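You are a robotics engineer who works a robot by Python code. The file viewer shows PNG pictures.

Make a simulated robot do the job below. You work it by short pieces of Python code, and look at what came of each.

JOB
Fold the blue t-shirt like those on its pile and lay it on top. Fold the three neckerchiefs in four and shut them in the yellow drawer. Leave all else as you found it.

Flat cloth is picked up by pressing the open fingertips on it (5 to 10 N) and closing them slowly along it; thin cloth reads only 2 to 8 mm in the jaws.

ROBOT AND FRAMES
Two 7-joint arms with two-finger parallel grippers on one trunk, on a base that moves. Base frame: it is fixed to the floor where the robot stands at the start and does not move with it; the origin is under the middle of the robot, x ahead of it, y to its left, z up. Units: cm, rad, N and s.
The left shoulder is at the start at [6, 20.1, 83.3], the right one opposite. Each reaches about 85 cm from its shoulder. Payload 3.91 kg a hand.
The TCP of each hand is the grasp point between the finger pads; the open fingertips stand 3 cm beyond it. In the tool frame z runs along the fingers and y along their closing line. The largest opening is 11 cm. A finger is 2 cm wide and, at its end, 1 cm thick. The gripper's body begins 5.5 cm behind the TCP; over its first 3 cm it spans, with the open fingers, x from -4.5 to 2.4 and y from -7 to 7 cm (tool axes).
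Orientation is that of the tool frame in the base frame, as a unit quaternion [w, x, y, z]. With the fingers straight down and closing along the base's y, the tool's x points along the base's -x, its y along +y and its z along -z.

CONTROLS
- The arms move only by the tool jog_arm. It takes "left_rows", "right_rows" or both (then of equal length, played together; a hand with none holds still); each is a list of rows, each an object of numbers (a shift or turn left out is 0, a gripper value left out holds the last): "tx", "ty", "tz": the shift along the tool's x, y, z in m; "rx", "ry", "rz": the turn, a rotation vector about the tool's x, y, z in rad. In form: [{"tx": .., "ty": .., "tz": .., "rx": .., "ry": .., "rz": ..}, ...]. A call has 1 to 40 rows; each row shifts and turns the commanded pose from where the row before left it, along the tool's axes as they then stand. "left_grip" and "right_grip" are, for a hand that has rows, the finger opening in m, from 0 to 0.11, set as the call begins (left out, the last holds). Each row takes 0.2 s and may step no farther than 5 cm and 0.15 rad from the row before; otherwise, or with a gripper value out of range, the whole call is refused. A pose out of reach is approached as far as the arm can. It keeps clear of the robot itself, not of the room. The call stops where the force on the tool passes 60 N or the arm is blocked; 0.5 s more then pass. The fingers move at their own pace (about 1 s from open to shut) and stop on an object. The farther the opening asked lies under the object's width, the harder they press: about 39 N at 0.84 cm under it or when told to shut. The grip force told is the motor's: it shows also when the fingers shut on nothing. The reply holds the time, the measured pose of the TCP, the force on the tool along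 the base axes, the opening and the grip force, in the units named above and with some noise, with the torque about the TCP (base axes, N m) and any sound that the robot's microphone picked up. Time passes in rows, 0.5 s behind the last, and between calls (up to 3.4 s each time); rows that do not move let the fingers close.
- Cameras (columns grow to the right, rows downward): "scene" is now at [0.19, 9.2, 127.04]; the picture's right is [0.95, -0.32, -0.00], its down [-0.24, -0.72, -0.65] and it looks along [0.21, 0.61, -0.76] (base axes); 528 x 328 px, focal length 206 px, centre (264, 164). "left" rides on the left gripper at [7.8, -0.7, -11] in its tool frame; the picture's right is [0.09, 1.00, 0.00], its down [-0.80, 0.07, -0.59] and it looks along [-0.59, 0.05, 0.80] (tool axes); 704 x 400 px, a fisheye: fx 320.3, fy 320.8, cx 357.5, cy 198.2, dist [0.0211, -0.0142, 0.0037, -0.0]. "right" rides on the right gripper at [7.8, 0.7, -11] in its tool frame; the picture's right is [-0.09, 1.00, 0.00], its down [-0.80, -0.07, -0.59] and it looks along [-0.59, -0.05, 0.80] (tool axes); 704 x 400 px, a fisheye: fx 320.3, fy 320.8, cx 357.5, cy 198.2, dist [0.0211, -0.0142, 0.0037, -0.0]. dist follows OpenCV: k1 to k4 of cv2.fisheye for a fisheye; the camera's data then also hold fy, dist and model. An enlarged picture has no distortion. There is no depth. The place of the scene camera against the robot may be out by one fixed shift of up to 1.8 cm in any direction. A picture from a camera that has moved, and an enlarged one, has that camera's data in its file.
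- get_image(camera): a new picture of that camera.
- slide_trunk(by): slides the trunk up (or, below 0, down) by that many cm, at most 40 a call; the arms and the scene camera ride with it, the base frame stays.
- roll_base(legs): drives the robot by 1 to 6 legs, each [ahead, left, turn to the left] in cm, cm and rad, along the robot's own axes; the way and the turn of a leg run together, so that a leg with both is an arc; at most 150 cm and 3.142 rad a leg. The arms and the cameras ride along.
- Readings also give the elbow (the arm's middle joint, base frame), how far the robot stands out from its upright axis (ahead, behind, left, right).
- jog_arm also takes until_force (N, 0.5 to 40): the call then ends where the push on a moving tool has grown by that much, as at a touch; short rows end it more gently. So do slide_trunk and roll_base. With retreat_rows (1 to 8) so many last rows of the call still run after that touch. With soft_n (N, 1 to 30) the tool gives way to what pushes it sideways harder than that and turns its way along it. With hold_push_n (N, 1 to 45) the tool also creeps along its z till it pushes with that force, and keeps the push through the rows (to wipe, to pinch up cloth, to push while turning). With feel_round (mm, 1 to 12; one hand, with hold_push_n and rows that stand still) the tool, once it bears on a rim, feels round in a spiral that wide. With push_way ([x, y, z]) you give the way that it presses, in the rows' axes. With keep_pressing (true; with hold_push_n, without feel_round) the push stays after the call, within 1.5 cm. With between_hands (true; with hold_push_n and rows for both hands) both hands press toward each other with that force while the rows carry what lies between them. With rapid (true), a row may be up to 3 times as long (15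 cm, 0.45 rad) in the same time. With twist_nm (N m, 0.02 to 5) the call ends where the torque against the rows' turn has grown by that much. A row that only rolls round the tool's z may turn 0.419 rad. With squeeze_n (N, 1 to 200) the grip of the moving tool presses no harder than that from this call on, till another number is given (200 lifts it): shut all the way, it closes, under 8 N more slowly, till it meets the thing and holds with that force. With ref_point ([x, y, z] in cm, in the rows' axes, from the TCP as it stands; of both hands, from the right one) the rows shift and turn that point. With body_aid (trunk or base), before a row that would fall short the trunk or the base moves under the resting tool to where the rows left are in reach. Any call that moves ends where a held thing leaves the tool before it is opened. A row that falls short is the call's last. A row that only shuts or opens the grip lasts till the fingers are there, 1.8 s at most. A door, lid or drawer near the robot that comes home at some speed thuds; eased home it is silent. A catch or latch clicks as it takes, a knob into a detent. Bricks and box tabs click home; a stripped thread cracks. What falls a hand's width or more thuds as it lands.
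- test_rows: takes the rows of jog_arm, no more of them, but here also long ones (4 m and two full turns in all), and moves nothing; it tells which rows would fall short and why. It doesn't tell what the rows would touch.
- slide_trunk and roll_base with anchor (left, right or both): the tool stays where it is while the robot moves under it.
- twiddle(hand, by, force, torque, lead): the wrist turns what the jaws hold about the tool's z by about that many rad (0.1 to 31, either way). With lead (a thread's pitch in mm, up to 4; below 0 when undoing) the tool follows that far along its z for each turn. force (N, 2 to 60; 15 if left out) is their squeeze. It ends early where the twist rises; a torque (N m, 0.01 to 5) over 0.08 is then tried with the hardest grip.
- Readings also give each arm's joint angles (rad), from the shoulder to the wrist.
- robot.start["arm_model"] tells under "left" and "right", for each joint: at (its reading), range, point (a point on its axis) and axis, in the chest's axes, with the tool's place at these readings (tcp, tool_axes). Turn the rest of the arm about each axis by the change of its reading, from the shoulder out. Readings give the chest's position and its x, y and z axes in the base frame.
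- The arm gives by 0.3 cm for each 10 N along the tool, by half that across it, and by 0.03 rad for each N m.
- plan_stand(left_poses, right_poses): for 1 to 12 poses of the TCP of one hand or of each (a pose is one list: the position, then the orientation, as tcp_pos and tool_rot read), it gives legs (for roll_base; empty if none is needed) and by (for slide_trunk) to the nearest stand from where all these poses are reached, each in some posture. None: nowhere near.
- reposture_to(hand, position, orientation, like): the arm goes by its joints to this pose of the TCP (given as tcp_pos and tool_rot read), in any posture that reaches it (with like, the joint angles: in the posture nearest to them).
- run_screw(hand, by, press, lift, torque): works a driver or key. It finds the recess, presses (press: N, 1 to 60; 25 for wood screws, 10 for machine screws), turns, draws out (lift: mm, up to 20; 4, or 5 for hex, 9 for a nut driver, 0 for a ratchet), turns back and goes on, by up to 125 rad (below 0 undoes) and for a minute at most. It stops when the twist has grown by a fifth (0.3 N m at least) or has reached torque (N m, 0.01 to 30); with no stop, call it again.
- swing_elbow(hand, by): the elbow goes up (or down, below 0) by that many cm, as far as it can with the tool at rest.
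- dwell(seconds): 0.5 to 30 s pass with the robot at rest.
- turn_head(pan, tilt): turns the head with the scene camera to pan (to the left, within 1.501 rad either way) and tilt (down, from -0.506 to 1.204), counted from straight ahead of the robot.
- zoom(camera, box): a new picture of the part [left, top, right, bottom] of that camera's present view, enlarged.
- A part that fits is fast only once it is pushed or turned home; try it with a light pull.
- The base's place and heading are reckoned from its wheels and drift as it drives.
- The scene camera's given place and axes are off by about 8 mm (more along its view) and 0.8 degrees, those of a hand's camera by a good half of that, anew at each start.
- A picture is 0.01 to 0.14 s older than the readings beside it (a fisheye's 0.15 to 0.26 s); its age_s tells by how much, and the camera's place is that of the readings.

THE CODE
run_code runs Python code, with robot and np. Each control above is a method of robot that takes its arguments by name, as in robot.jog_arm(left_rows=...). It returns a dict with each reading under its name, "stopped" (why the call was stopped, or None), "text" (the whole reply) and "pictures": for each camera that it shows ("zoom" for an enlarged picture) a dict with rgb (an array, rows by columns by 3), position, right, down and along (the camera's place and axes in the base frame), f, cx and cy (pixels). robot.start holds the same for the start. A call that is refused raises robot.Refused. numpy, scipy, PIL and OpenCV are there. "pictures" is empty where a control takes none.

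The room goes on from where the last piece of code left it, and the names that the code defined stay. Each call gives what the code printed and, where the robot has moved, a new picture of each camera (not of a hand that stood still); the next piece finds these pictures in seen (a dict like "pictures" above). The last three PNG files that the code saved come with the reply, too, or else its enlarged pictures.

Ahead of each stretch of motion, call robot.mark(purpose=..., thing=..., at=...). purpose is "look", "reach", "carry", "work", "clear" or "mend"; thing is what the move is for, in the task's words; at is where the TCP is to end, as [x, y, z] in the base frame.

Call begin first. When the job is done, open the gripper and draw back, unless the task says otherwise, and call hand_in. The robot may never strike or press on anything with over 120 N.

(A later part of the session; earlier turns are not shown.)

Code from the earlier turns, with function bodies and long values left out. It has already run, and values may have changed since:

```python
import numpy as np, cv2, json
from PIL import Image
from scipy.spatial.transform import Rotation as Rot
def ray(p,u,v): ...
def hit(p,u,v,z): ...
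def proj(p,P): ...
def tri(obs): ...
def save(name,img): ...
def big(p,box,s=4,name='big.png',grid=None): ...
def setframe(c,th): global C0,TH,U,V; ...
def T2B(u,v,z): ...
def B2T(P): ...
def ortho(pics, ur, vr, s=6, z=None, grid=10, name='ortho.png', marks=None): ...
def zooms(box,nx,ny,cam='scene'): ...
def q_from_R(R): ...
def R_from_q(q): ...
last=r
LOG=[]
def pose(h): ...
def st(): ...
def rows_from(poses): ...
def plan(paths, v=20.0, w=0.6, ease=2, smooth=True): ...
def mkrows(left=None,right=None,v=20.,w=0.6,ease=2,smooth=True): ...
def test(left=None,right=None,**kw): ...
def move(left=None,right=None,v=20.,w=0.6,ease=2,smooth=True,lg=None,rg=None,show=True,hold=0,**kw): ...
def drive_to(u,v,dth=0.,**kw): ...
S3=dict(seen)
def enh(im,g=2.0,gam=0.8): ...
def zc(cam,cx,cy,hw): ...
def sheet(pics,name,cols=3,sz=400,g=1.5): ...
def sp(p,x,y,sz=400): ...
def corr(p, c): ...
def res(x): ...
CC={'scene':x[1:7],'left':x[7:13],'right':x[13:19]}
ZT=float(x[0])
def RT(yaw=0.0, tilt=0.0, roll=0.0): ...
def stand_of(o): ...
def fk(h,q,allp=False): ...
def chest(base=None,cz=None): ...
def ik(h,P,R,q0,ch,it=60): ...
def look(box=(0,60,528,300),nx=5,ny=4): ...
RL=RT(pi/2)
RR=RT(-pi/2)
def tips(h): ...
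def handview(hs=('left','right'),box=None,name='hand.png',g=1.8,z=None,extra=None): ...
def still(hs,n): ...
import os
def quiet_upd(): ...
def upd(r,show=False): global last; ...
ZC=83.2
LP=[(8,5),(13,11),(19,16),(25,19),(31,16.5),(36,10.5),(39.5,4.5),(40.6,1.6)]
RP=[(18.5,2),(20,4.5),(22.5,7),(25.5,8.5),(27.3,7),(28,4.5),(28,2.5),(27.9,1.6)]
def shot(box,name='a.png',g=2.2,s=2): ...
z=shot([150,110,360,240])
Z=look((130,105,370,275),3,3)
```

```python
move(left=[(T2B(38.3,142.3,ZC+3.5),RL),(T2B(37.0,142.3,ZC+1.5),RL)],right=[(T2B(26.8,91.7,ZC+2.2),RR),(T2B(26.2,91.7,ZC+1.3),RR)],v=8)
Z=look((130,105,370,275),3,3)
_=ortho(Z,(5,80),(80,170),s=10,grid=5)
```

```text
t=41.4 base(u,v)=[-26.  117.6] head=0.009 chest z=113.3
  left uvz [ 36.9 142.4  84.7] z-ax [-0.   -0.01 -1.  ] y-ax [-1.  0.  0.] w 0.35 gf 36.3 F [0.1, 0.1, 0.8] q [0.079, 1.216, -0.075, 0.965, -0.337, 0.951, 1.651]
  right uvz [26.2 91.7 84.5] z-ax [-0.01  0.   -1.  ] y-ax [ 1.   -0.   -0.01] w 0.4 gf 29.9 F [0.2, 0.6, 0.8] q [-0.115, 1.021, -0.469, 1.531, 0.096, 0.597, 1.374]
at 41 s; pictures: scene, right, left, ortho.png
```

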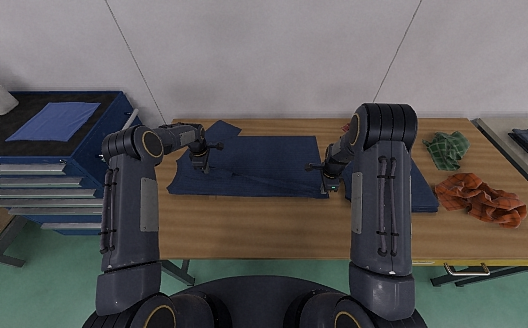

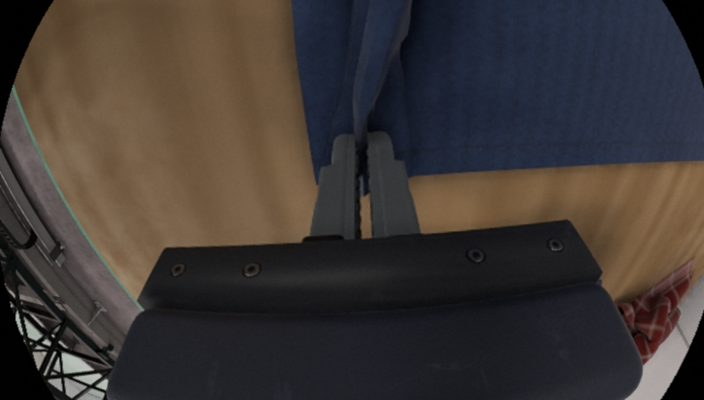

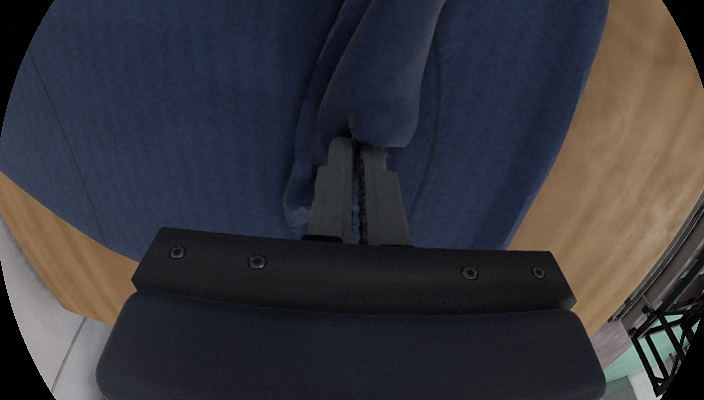

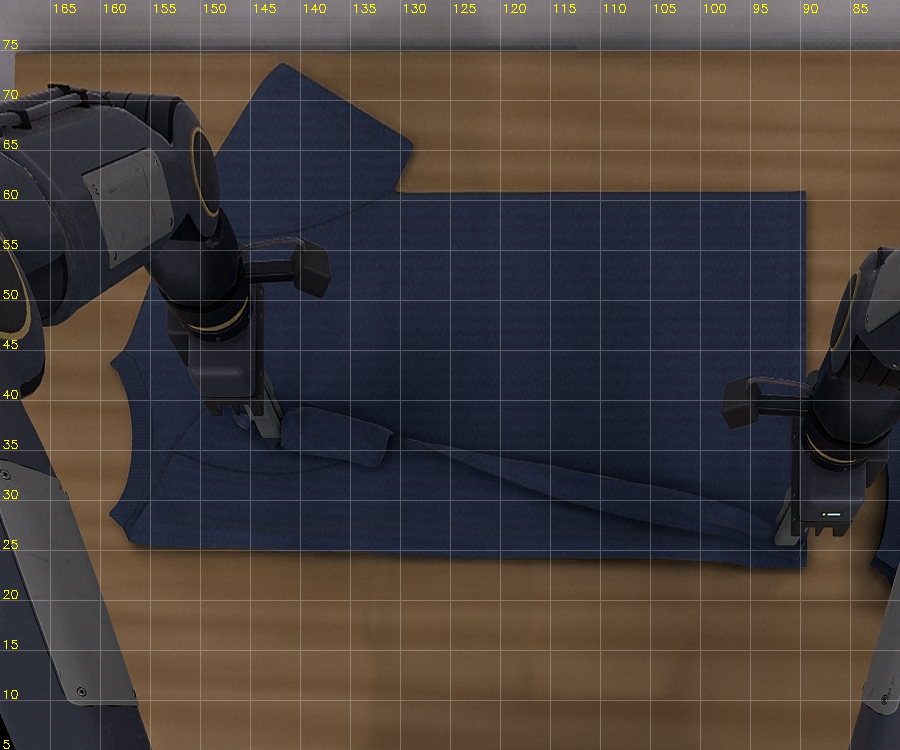

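```python
robot.mark(purpose='mend',thing='blue t-shirt',at=list(T2B(39.5,142.3,ZC+1.8)))
LP=[(35.5,8),(31.5,16),(26,19.5),(19.5,14),(25,14.3),(31,12),(36,7),(39.5,1.8)]
RP=[(26.5,4),(25.5,6.5),(24,6.8),(20.8,3.6),(23,3.8),(25,3.3),(26,2.3),(26.5,1.5)]
move(left=[(T2B(u,142.3,ZC+h),RL) for u,h in LP],right=[(T2B(u,91.7,ZC+h),RR) for u,h in RP],v=12)
z=shot([150,110,360,240])
Z=look((130,105,370,275),3,3)
_=ortho(Z,(5,80),(80,170),s=10,grid=5)
```

```text
t=47.1 base(u,v)=[-26.  117.6] head=0.009 chest z=113.3
  left uvz [ 39.5 142.2  84.9] z-ax [ 0.01  0.   -1.  ] y-ax [-1.    0.   -0.01] w 0.35 gf 35.8 F [0.1, -0.2, 0.1] q [0.077, 1.288, -0.066, 0.801, -0.333, 1.035, 1.634]
  right uvz [26.4 91.7 84.7] z-ax [-0. -0. -1.] y-ax [ 1.  0. -0.] w 0.4 gf 30.4 F [-0.2, 0.2, 0.7] q [-0.127, 1.021, -0.482, 1.529, 0.099, 0.597, 1.37]
at 47 s; pictures: scene, left, a.png, ortho.png
```

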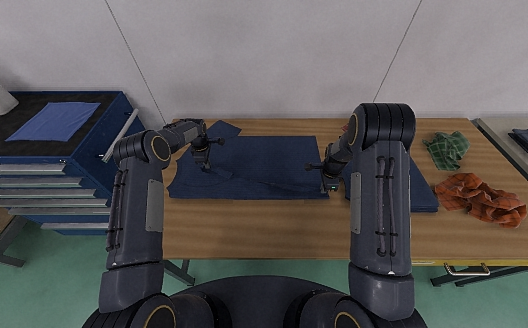

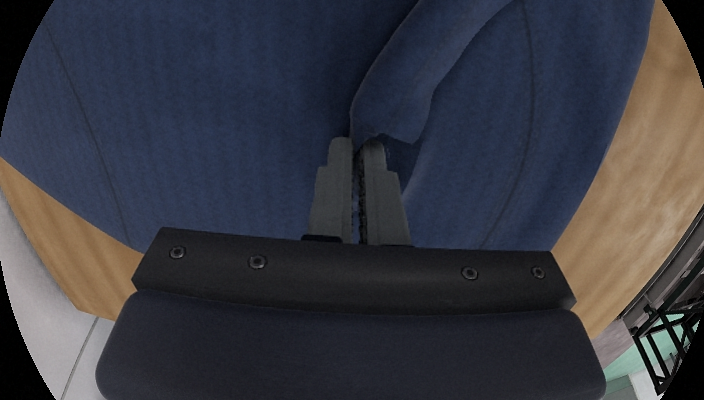

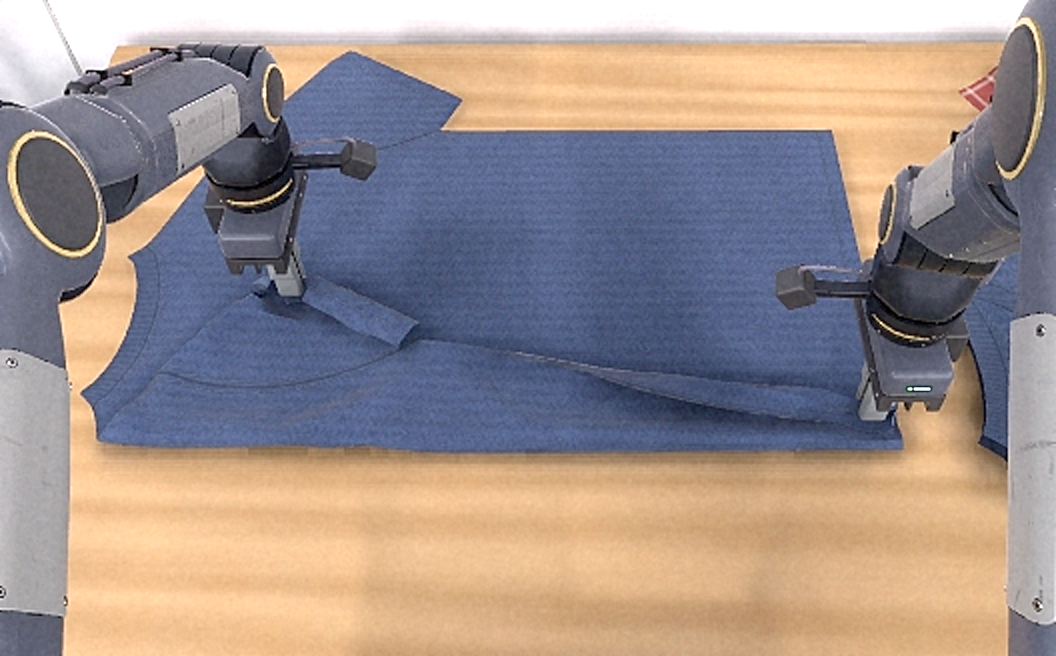

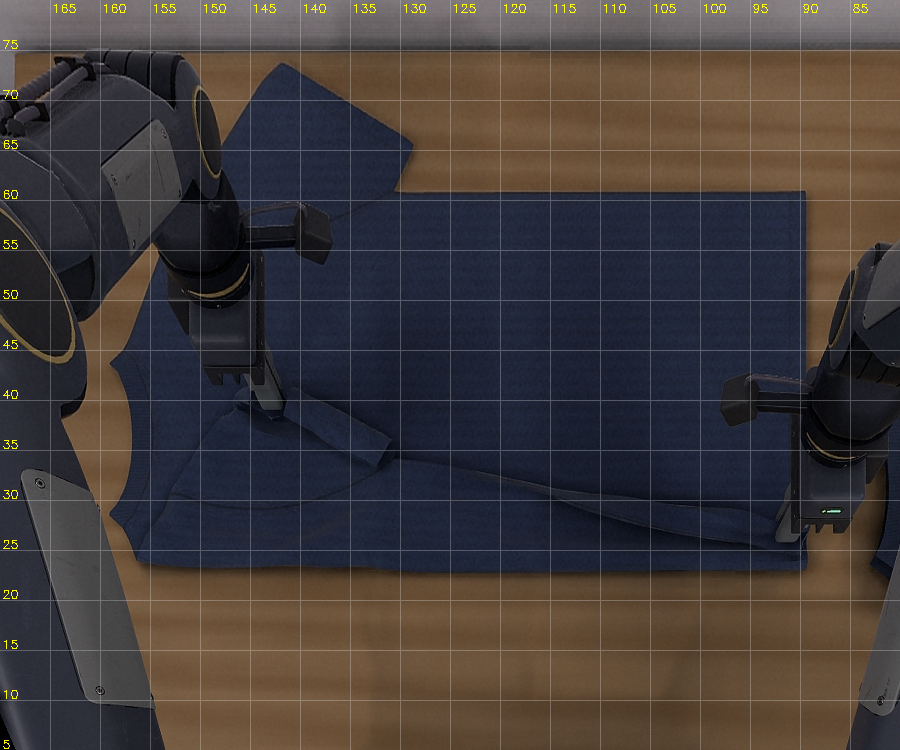

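```python
robot.mark(purpose='clear',thing='blue t-shirt',at=list(T2B(45,142.3,ZC+5)))
move(left=[(T2B(42.2,142.3,ZC+1.9),RL)],right=[(T2B(29.2,91.7,ZC+1.7),RR)],v=2.5,ease=2,lg=6,rg=6)
z=shot([150,110,360,240])
```

```text
t=49.2 base(u,v)=[-26.  117.6] head=0.009 chest z=113.3
  left uvz [ 42.2 142.4  85.2] z-ax [ 0.  0. -1.] y-ax [-1. -0.  0.] w 6.05 gf 0.1 F [0.4, 0.0, 0.2] q [0.084, 1.405, -0.056, 0.536, -0.318, 1.183, 1.587]
  right uvz [29.2 91.7 84.9] z-ax [-0. -0. -1.] y-ax [ 1.    0.01 -0.  ] w 6.05 gf 0.1 F [0.0, 0.1, 0.2] q [-0.115, 1.066, -0.478, 1.405, 0.101, 0.677, 1.374]
at 49 s; pictures: scene, right, left, a.png
```

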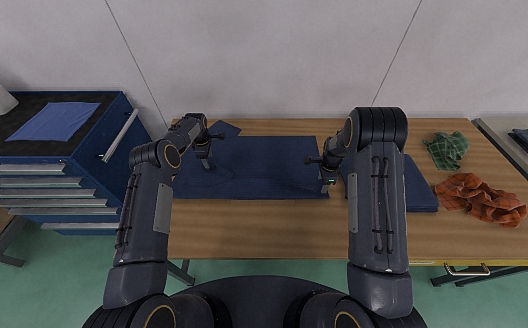

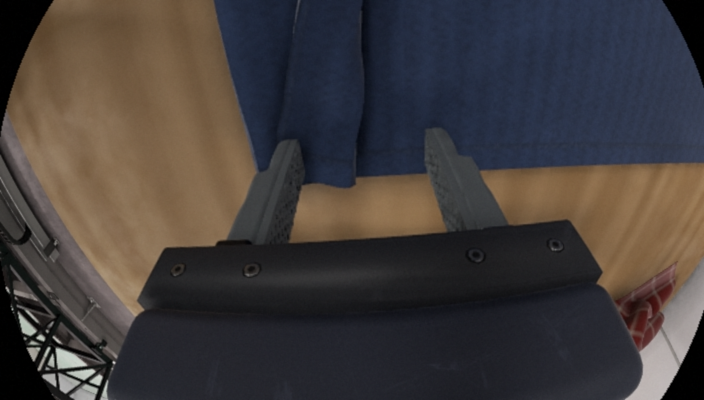

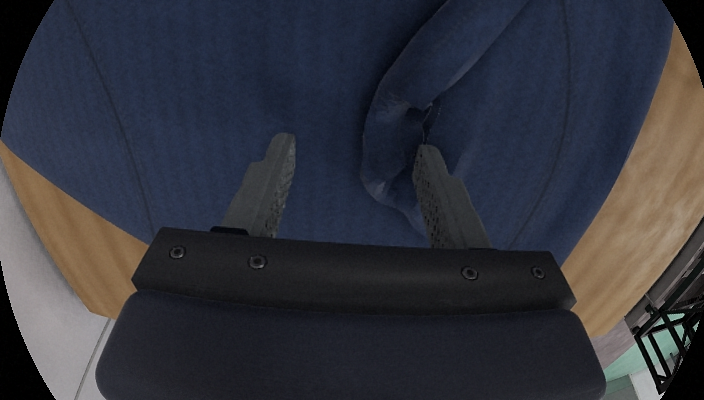

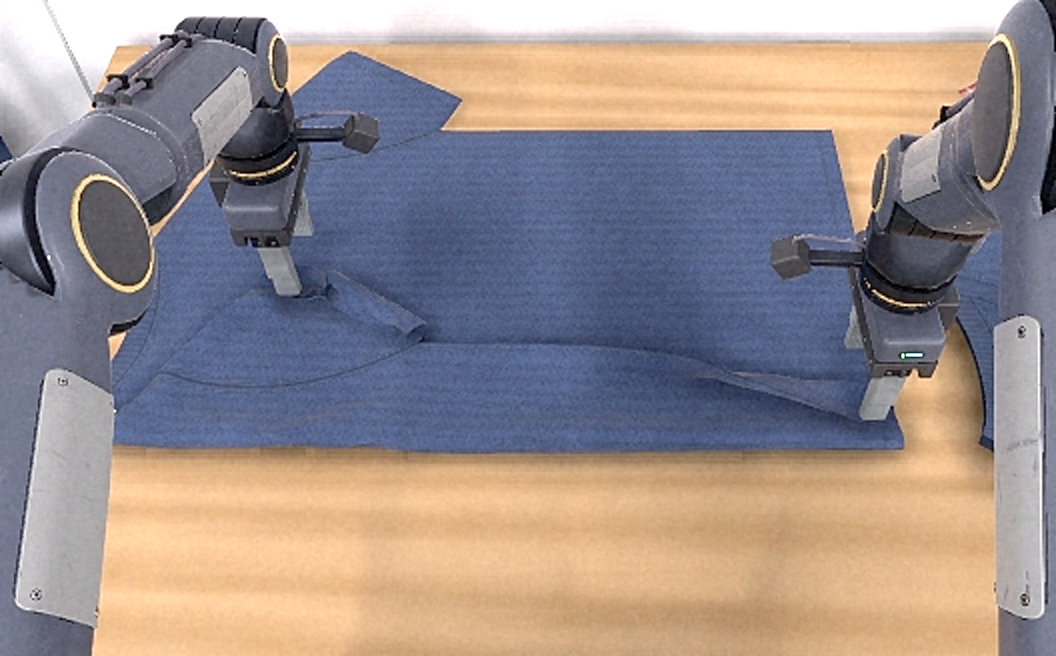

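```python
def Rv(a): return Rot.from_rotvec(V*(-a)).as_matrix()   # fingers toward +u
def Ru(a): return Rot.from_rotvec(U*(a)).as_matrix()    # fingers toward +v
move(left=[(T2B(46,142.3,ZC+2.0),Rv(0.2)@RL),(T2B(51,142.3,ZC+2.6),Rv(0.42)@RL),(T2B(51,143,ZC+12),Rv(0.42)@RL)],
     right=[(T2B(33,91.7,ZC+1.5),RR),(T2B(38.5,91.7,ZC+1.8),RR),(T2B(40,91.7,ZC+12),RR)],v=8,w=0.4)
z=shot([150,110,360,240])
```

```text
t=52.5 base(u,v)=[-26.  117.6] head=0.009 chest z=113.3
  left uvz [ 51.  143.   95.2] z-ax [ 0.41  0.   -0.91] y-ax [-0.91  0.   -0.41] w 6.05 gf 0.1 F [-0.6, -0.5, -0.5] q [0.045, 1.278, -0.059, 0.536, -0.309, 0.895, 1.578]
  right uvz [40.  91.5 95.3] z-ax [ 0.01  0.01 -1.  ] y-ax [ 1.   -0.01  0.01] w 6.05 gf 0.1 F [-0.1, -0.1, 0.2] q [-0.086, 1.138, -0.483, 0.815, 0.101, 1.185, 1.433]
at 53 s; pictures: scene, right, left, a.png
```

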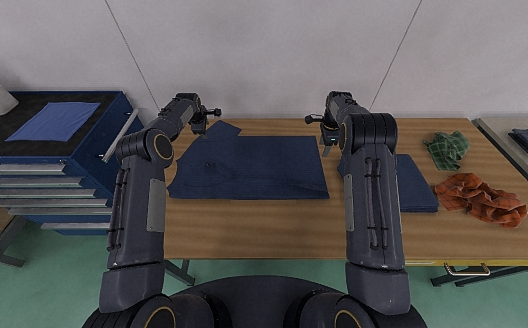

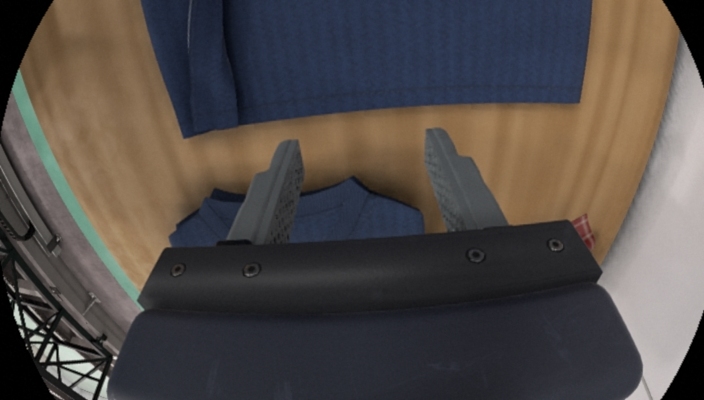

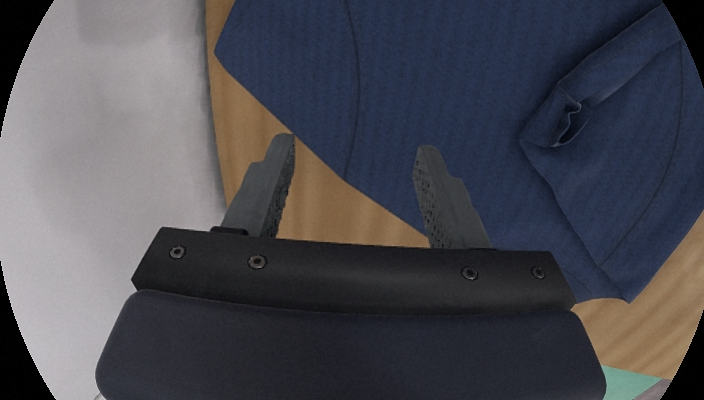

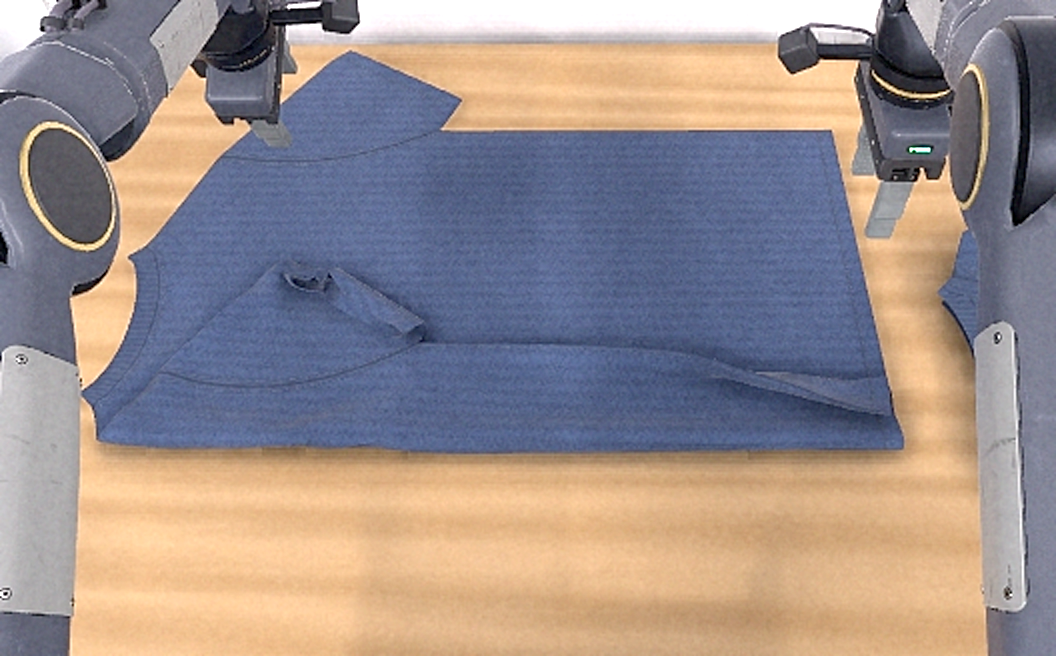

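```python
Z=look((150,120,350,215),3,2)
o=ortho(Z,(18,52),(85,162),s=14,grid=5,z=ZT+1.0,name='o.png')
save('o.png',enh(np.array(Image.open('o.png')),2.4))
o=ortho([corr(robot.zoom(camera='left',box=[470,0,704,230])['pictures']['zoom'],CC['left'])],(25,50),(125,155),s=20,grid=5,z=ZT+1.2,name='o1.png')
o=ortho([corr(robot.zoom(camera='right',box=[130,0,300,170])['pictures']['zoom'],CC['right'])],(18,43),(85,110),s=20,grid=5,z=ZT+1.2,name='o2.png')
save('b.png',enh(np.hstack([np.array(Image.open('o1.png')),np.array(Image.open('o2.png'))]),2.2))
os.remove('o1.png');os.remove('o2.png')
```

```text
at 53 s; pictures: o.png, b.png
```

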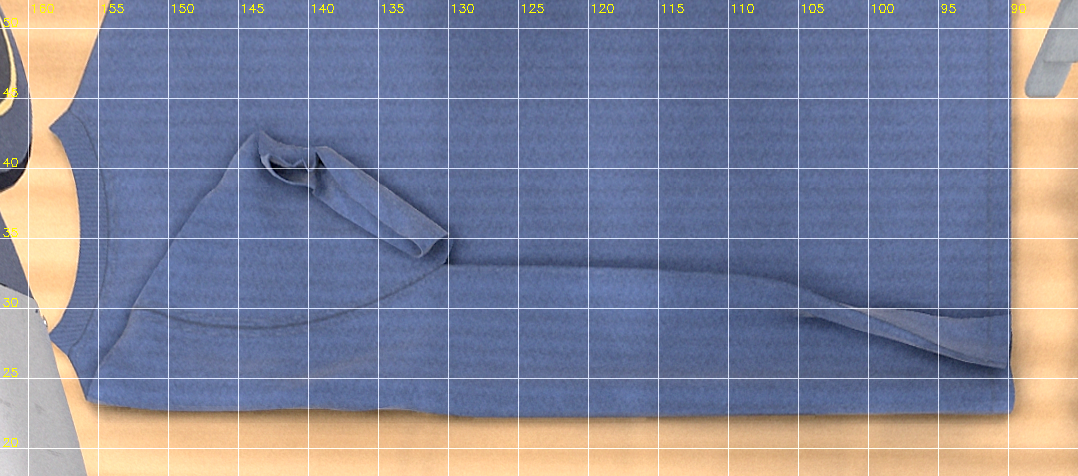

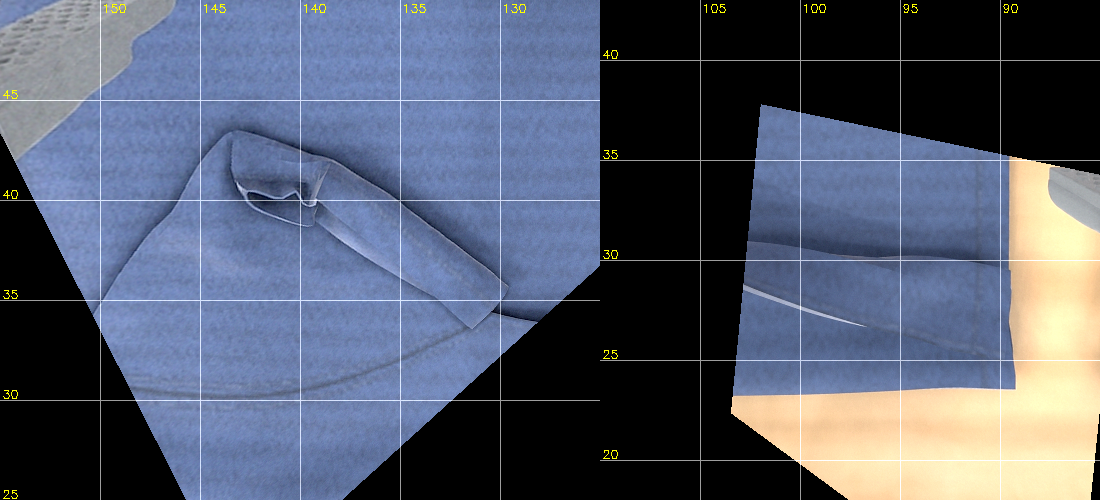

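```python
robot.mark(purpose='work',thing='blue t-shirt',at=list(T2B(47,139,83.9)))
RLt=Rv(0.2)@RL
move(left=[(T2B(37,140.3,87.5),RLt),(T2B(35.6,140.3,83.95),RLt)],right=[(T2B(29.5,95.5,87.5),RR),(T2B(28.2,95.5,83.8),RR)],lg=0,v=14,squeeze_n=30)
HV=handview()
```

```text
t=55.0 base(u,v)=[-26.  117.6] head=0.009 chest z=113.3
  left uvz [ 35.5 140.3  83.9] z-ax [ 0.2  -0.   -0.98] y-ax [-0.98 -0.   -0.2 ] w 0.0 gf 9.7 F [-0.3, -0.1, 0.1] q [0.009, 1.121, -0.148, 1.278, -0.38, 0.55, 1.773]
  right uvz [28.1 95.5 83.8] z-ax [-0.  0. -1.] y-ax [ 1. -0. -0.] w 6.05 gf 0.0 F [0.2, 0.1, 0.9] q [-0.178, 1.093, -0.468, 1.459, 0.115, 0.625, 1.44]
at 55 s; pictures: scene, right, left, hand.png
```

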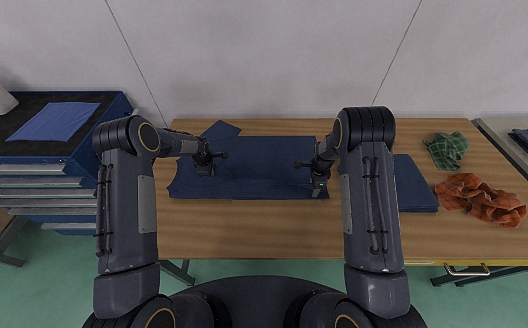

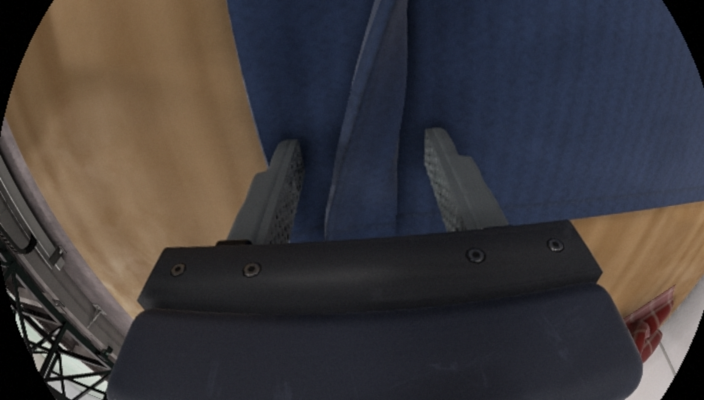

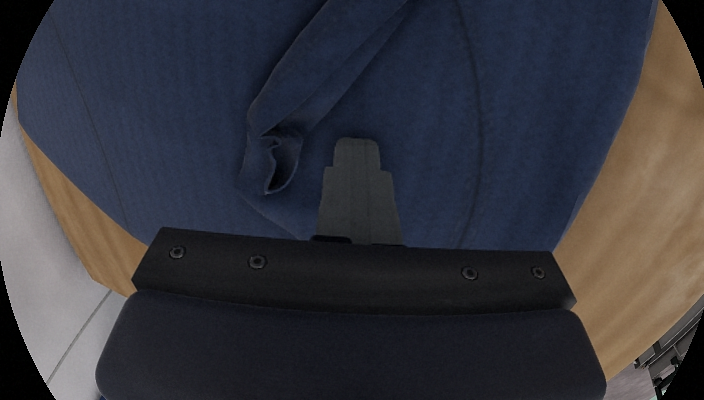

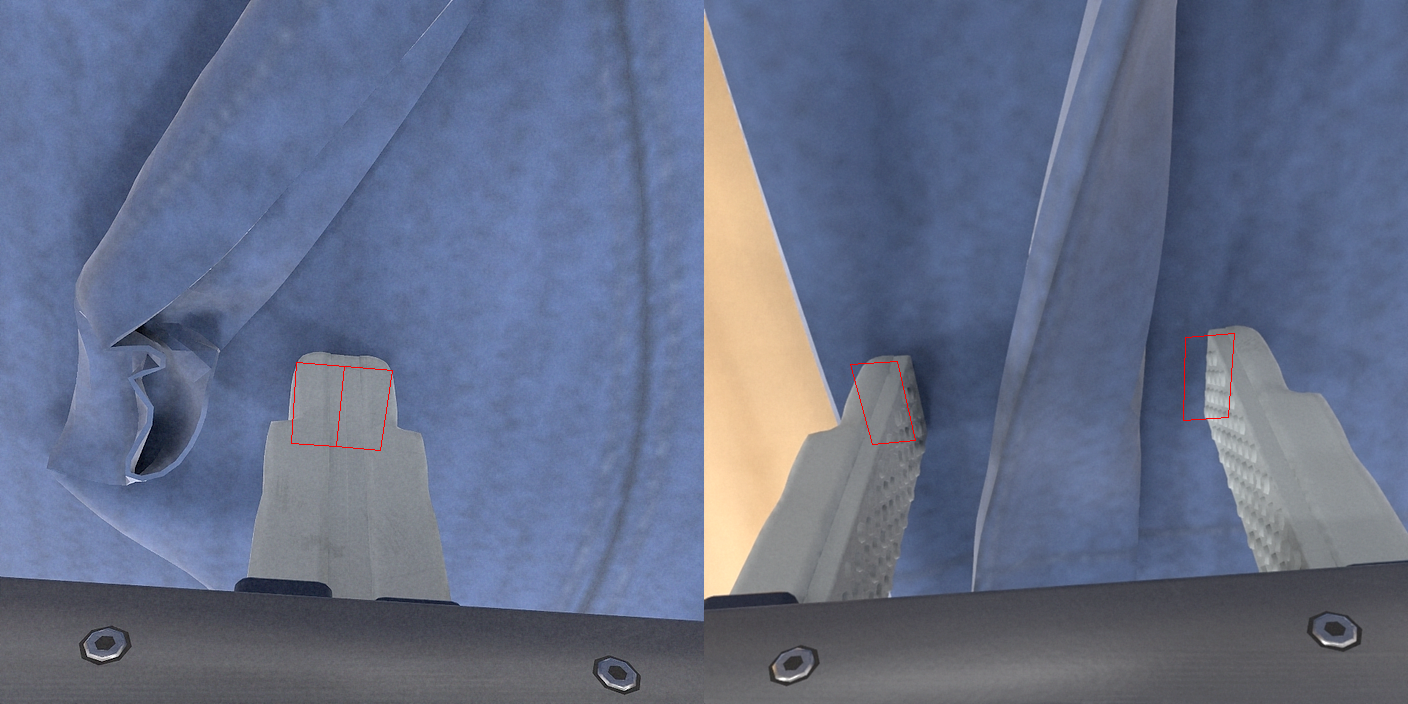

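```python
move(left=[(T2B(41,139.8,83.8),RLt),(T2B(46.5,139.3,83.9),Rv(0.25)@RL),(T2B(48,140,93),Rv(0.3)@RL)],
     right=[(T2B(33,95,83.75),RR),(T2B(38.5,94.5,83.8),RR),(T2B(40.5,94,93),RR)],v=8)
z=shot([150,110,360,240])
```

```text
t=59.1 base(u,v)=[-26.  117.6] head=0.009 chest z=113.3
  left uvz [ 48.1 140.   93. ] z-ax [ 0.29  0.   -0.96] y-ax [-0.96 -0.   -0.29] w 0.0 gf 10.2 F [-0.2, -0.3, -0.1] q [-0.002, 1.276, -0.084, 0.614, -0.305, 0.958, 1.637]
  right uvz [40.5 94.1 93. ] z-ax [-0.   -0.01 -1.  ] y-ax [ 1.  0. -0.] w 6.05 gf 0.0 F [0.0, 0.1, 0.0] q [-0.108, 1.206, -0.483, 0.784, 0.103, 1.171, 1.471]
at 59 s; pictures: scene, right, left, a.png
```

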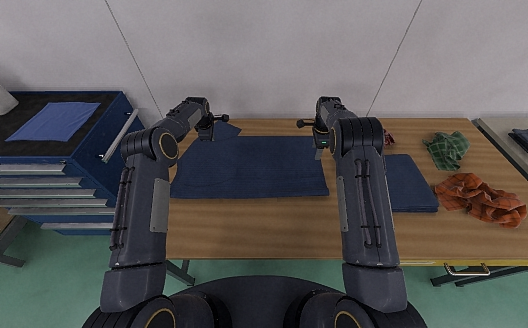

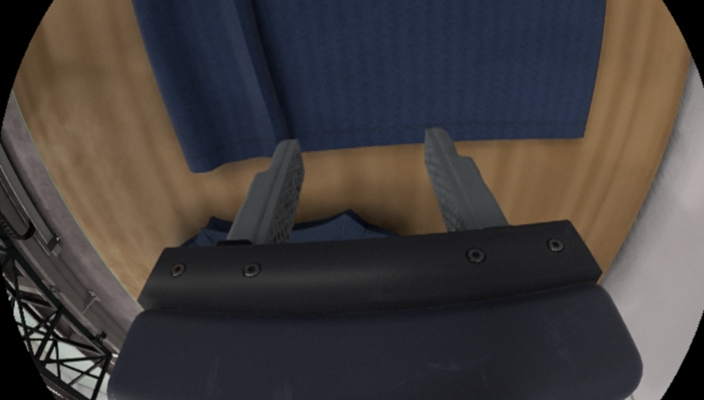

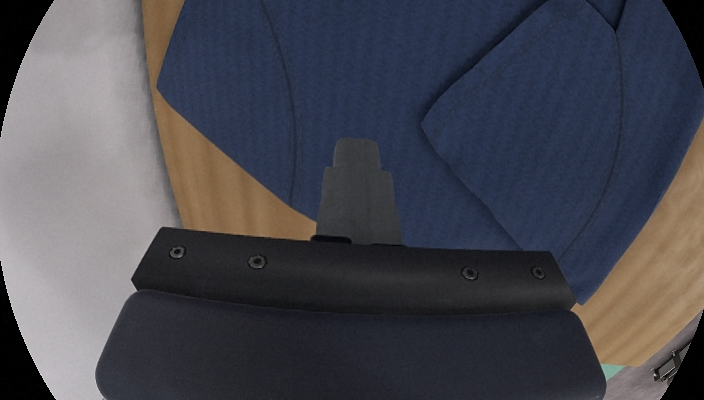

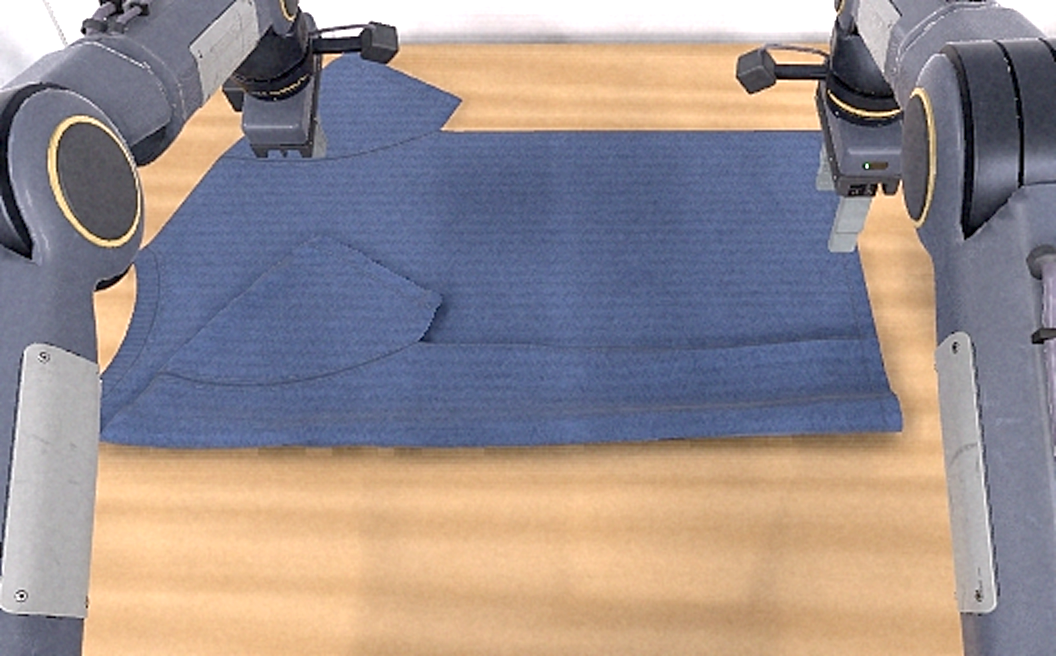

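```python
a=corr(S3['scene'],CC['scene']); b=corr(seen['scene'],CC['scene'])
def hor(p,u,v):
    d=ray(p,u,v); o=B2T(p['position']); return o[:2],np.array([d@U,d@V])
for (ua,va),(ub,vb) in [((304,2),(420,2)),((293.5,110),(370,112))]:
    o1,d1=hor(a,ua,va);o2,d2=hor(b,ub,vb); t=np.linalg.solve(np.stack([d1,-d2],1),o2-o1); print('wall seam',o1+t[0]*d1)
for bu in [-2,0,2]:
    ch=chest((bu,118))
    print(bu,ik('left',T2B(69.6,141.8,83.2),RL,last['left_joint angles'],ch),ik('left',T2B(30,141.8,84),RL,last['left_joint angles'],ch))
Z=look((150,110,350,215),3,2)
o=ortho(Z,(18,78),(85,165),s=12,grid=5,z=ZT+0.3,name='o.png')
save('o.png',enh(np.array(Image.open('o.png')),2.0))
```

```text
wall seam [78.31960661 57.35545193]
wall seam [78.32721402 55.71642008]
-2 (array([ 0.10821622,  1.7520749 , -0.07302193,  0.06491   , -0.27498858,
        1.53650423,  1.48121326]), np.float64(14.569417129646434), np.float64(0.3786627444128352)) (array([-0.14943106,  0.84841122, -0.44510805,  2.26094459, -0.48685705,
        0.03533477,  1.90933017]), np.float64(0.009853011361173114), np.float64(0.00027130723582385516))
0 (array([ 0.09781453,  1.57745714, -0.07790875,  0.24191504, -0.28022907,
        1.29934002,  1.54750541]), np.float64(0.003225368206921799), np.float64(6.504980178038812e-05)) (array([-0.17634865,  0.85863382, -0.48797387,  2.32406251, -0.49892247,
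       -0.03630123,  1.92207454]), np.float64(9.136891697427965e-05), np.float64(3.8088661455767646e-06))
2 (array([ 0.0872859 ,  1.43392588, -0.08762788,  0.55079972, -0.28773329,
        1.13963472,  1.59180417]), np.float64(0.0021627482549220825), np.float64(3.744612406551231e-05)) (array([-0.20306157,  0.87676955, -0.53266143,  2.3859518 , -0.50931956,
       -0.11409883,  1.93198423]), np.float64(0.0002609516393958122), np.float64(1.0059426612771603e-05))
at 59 s; pictures: o.png
```

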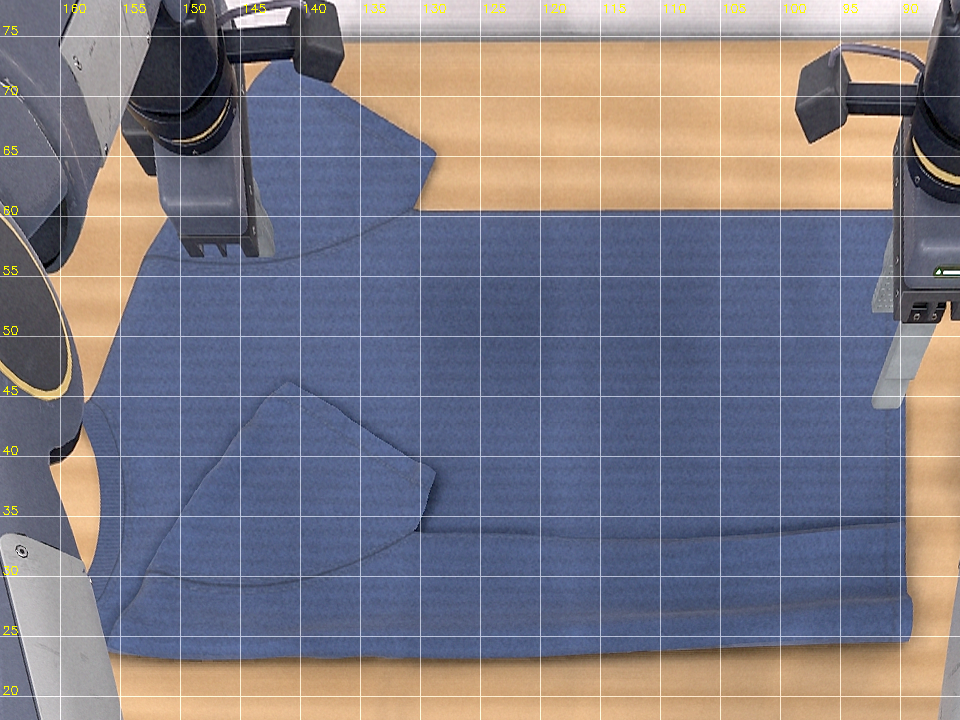

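```python
robot.mark(purpose='reach',thing='blue t-shirt',at=list(T2B(68.3,141,83.2)))
move(left=[(T2B(39.5,141,93),RL)],right=[(T2B(30.5,92,93),RR)],lg=4.5,rg=4.2,show=False)
t0=last['clock']
r=drive_to(-8,118)
print(last['clock']-t0, last['stands out'])
```

```text
leg [ 1.7979e+01  3.4900e-01 -9.0000e-03]
t=62.6 base(u,v)=[ -7.9 118.3] head=-0.004 chest z=113.4
  left uvz [ 58.  140.7  92.9] z-ax [ 0. -0. -1.] y-ax [-1.    0.01 -0.  ] w 4.55 gf 0.1 F [0.1, -0.1, 0.1] q [0.014, 1.152, -0.061, 0.84, -0.319, 1.154, 1.648]
  right uvz [48.4 91.8 92.9] z-ax [ 0.  0. -1.] y-ax [ 1.   -0.01  0.  ] w 4.25 gf 0.1 F [0.0, 0.1, 0.4] q [-0.175, 0.92, -0.487, 1.384, 0.052, 0.843, 1.421]
1.8999999999999986 [71.0, 29.0, 31.0, 31.0]
at 63 s; pictures: scene, right, left
```

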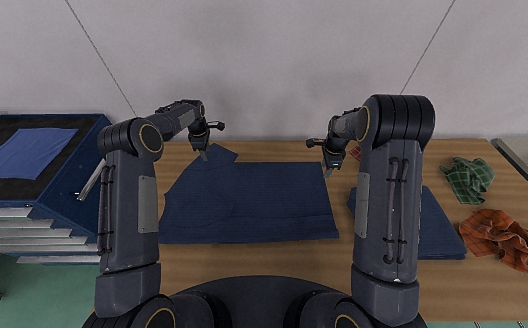

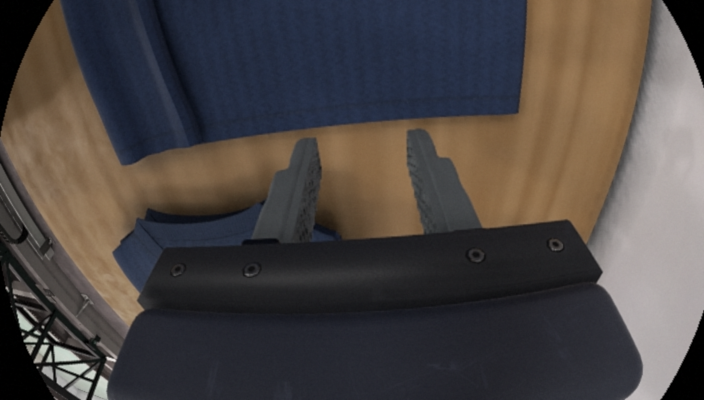

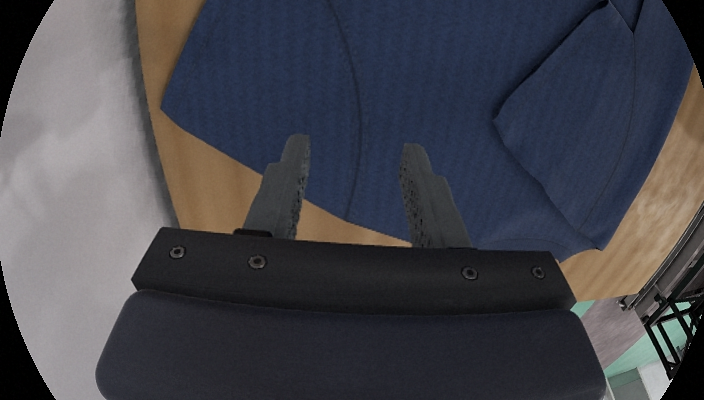

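```python
t0=last['clock']
r=upd(robot.roll_base(legs=[[8,0,0]]),show=True)
print(last['clock']-t0, last['stands out'])
# fix right camera's small error with its own fingertips
def hand_ortho(h,ur,vr,s=20,z=None,box=None,name='o.png',g=2.0,grid=2):
    p=corr(robot.get_image(camera=h)['pictures'][h],CC[h])
    zs=[corr(robot.zoom(camera=h,box=b)['pictures']['zoom'],CC[h]) for b in ([box] if box else [[100,0,360,260],[340,0,600,260]])]
    o=ortho(zs,ur,vr,s=s,grid=grid,z=z,name=name)
    im=enh(np.array(Image.open(name)),g); os.remove(name); return im
a=hand_ortho('left',(55,80),(125,152),z=ZT+0.3); b=hand_ortho('right',(45,70),(82,109),z=ZT+0.3)
save('b.png',np.hstack([a,b]))
```

```text
t=64.0 base(u,v)=[ -0. 118.] head=0.002 chest z=113.4
  left uvz [ 66.1 140.8  92.9] z-ax [ 0. -0. -1.] y-ax [-1.    0.01 -0.  ] w 4.55 gf 0.0 F [-0.1, 0.3, 0.2] q [0.014, 1.152, -0.061, 0.84, -0.319, 1.154, 1.648]
  right uvz [56.5 91.8 92.9] z-ax [ 0.  0. -1.] y-ax [ 1.   -0.01  0.  ] w 4.25 gf 0.1 F [0.2, 0.1, 0.3] q [-0.173, 0.922, -0.487, 1.384, 0.052, 0.843, 1.421]
1.3999999999999986 [71.0, 29.0, 31.0, 31.0]
at 64 s; pictures: scene, right, left, b.png
```

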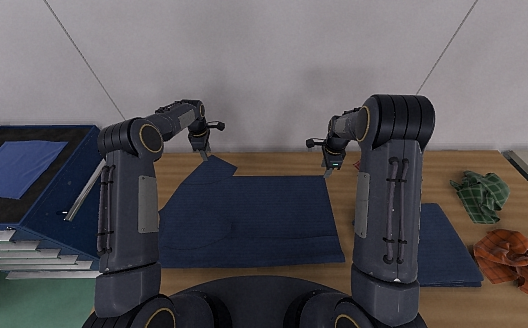

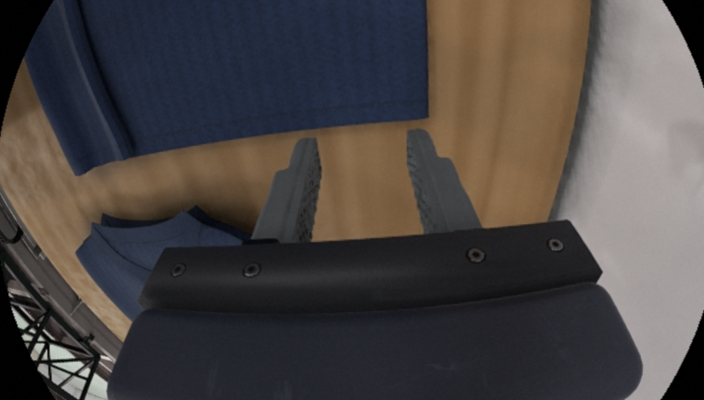

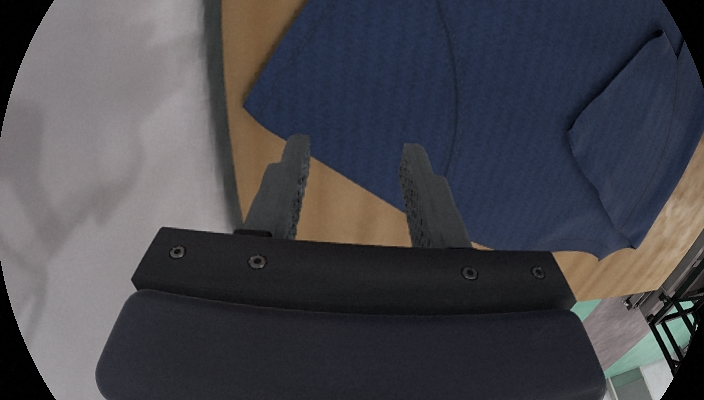

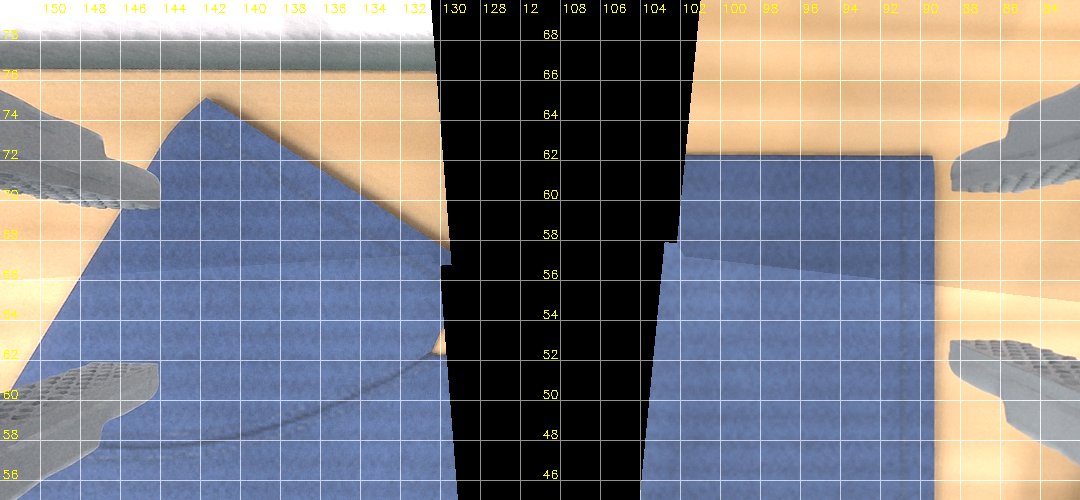

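```python
L0=(69.2,141.2); R0=(58.5,91.4)
def pinch(hs,push=7,sq=30,n=6,shift=None):
    r=upd(robot.jog_arm(**still(hs,n),hold_push_n=push),show=True)
    return r
def shut(hs,push=7,sq=30,n=7):
    kw={h+'_grip':0.0 for h in hs}
    return upd(robot.jog_arm(**still(hs,n),hold_push_n=push,squeeze_n=sq,**kw),show=True)
test(left=[(T2B(*L0,83.2),RL),(T2B(50,141.2,98),RL),(T2B(33,141.2,84.5),RL),(T2B(25,141.2,84.2),RL)],right=[(T2B(*R0,83.2),RR),(T2B(52,91.4,87),RR),(T2B(47,91.4,84.5),RR),(T2B(36,91.4,84),RR)])
move(left=[(T2B(*L0,83.9),RL)],right=[(T2B(*R0,83.9),RR)],v=12,show=False)
pinch(('left','right'),n=5)
```

```text
TEST(20 rows): every row is in reach
t=66.8 base(u,v)=[ -0. 118.] head=0.002 chest z=113.4
  left uvz [ 69.2 141.2  83.2] z-ax [ 0. -0. -1.] y-ax [-1.   -0.01 -0.  ] w 4.53 gf 0.1 F [-0.3, -0.3, 7.2] q [0.082, 1.485, -0.066, 0.443, -0.298, 1.196, 1.595]
  right uvz [58.4 91.4 83.2] z-ax [ 0.  0. -1.] y-ax [ 1. -0.  0.] w 4.25 gf 0.6 F [-0.7, -0.1, 7.8] q [-0.058, 1.161, -0.442, 1.229, 0.087, 0.744, 1.389]
at 67 s; pictures: scene, right, left
```

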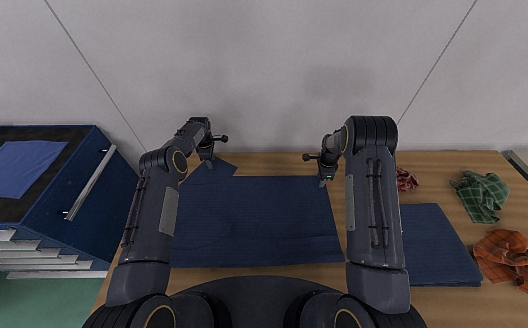

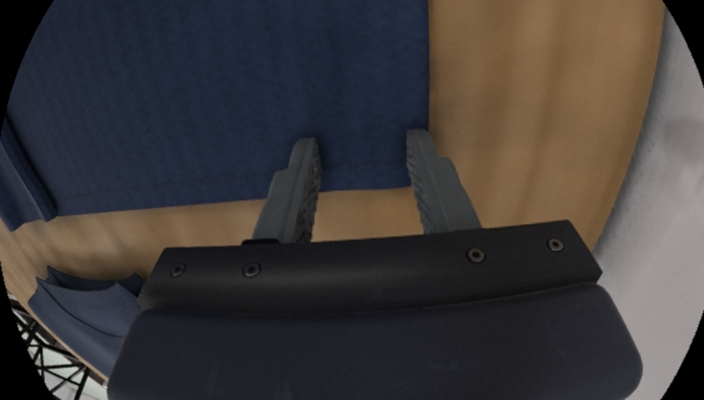

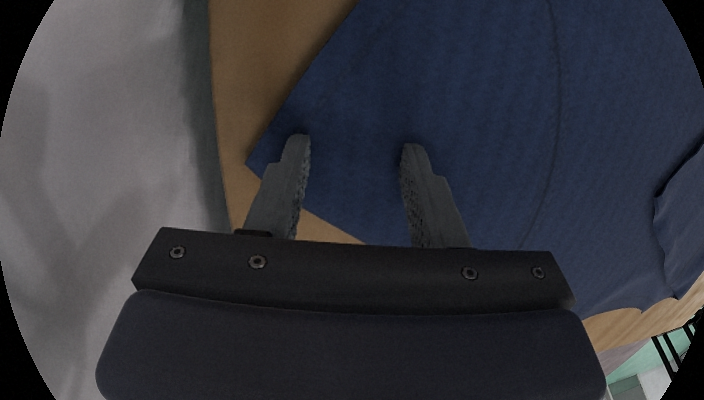

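```python
shut(('left','right'))
Z=look((130,140,370,290),3,3)
o=ortho(Z,(15,80),(82,168),s=11,grid=5,z=ZT+0.2,name='o.png')
save('o.png',enh(np.array(Image.open('o.png')),1.8))
```

```text
t=70.2 base(u,v)=[ -0. 118.] head=0.002 chest z=113.4
  left uvz [ 69.2 141.2  83.2] z-ax [ 0.  0. -1.] y-ax [-1.   -0.01 -0.  ] w 0.35 gf 36.9 F [-0.5, -0.5, 6.6] q [0.077, 1.48, -0.072, 0.454, -0.302, 1.187, 1.602]
  right uvz [58.5 91.4 83.2] z-ax [ 0.  0. -1.] y-ax [ 1. -0.  0.] w 0.4 gf 37.9 F [0.4, 0.0, 6.8] q [-0.058, 1.161, -0.442, 1.225, 0.087, 0.747, 1.389]
at 70 s; pictures: scene, right, left, o.png
```

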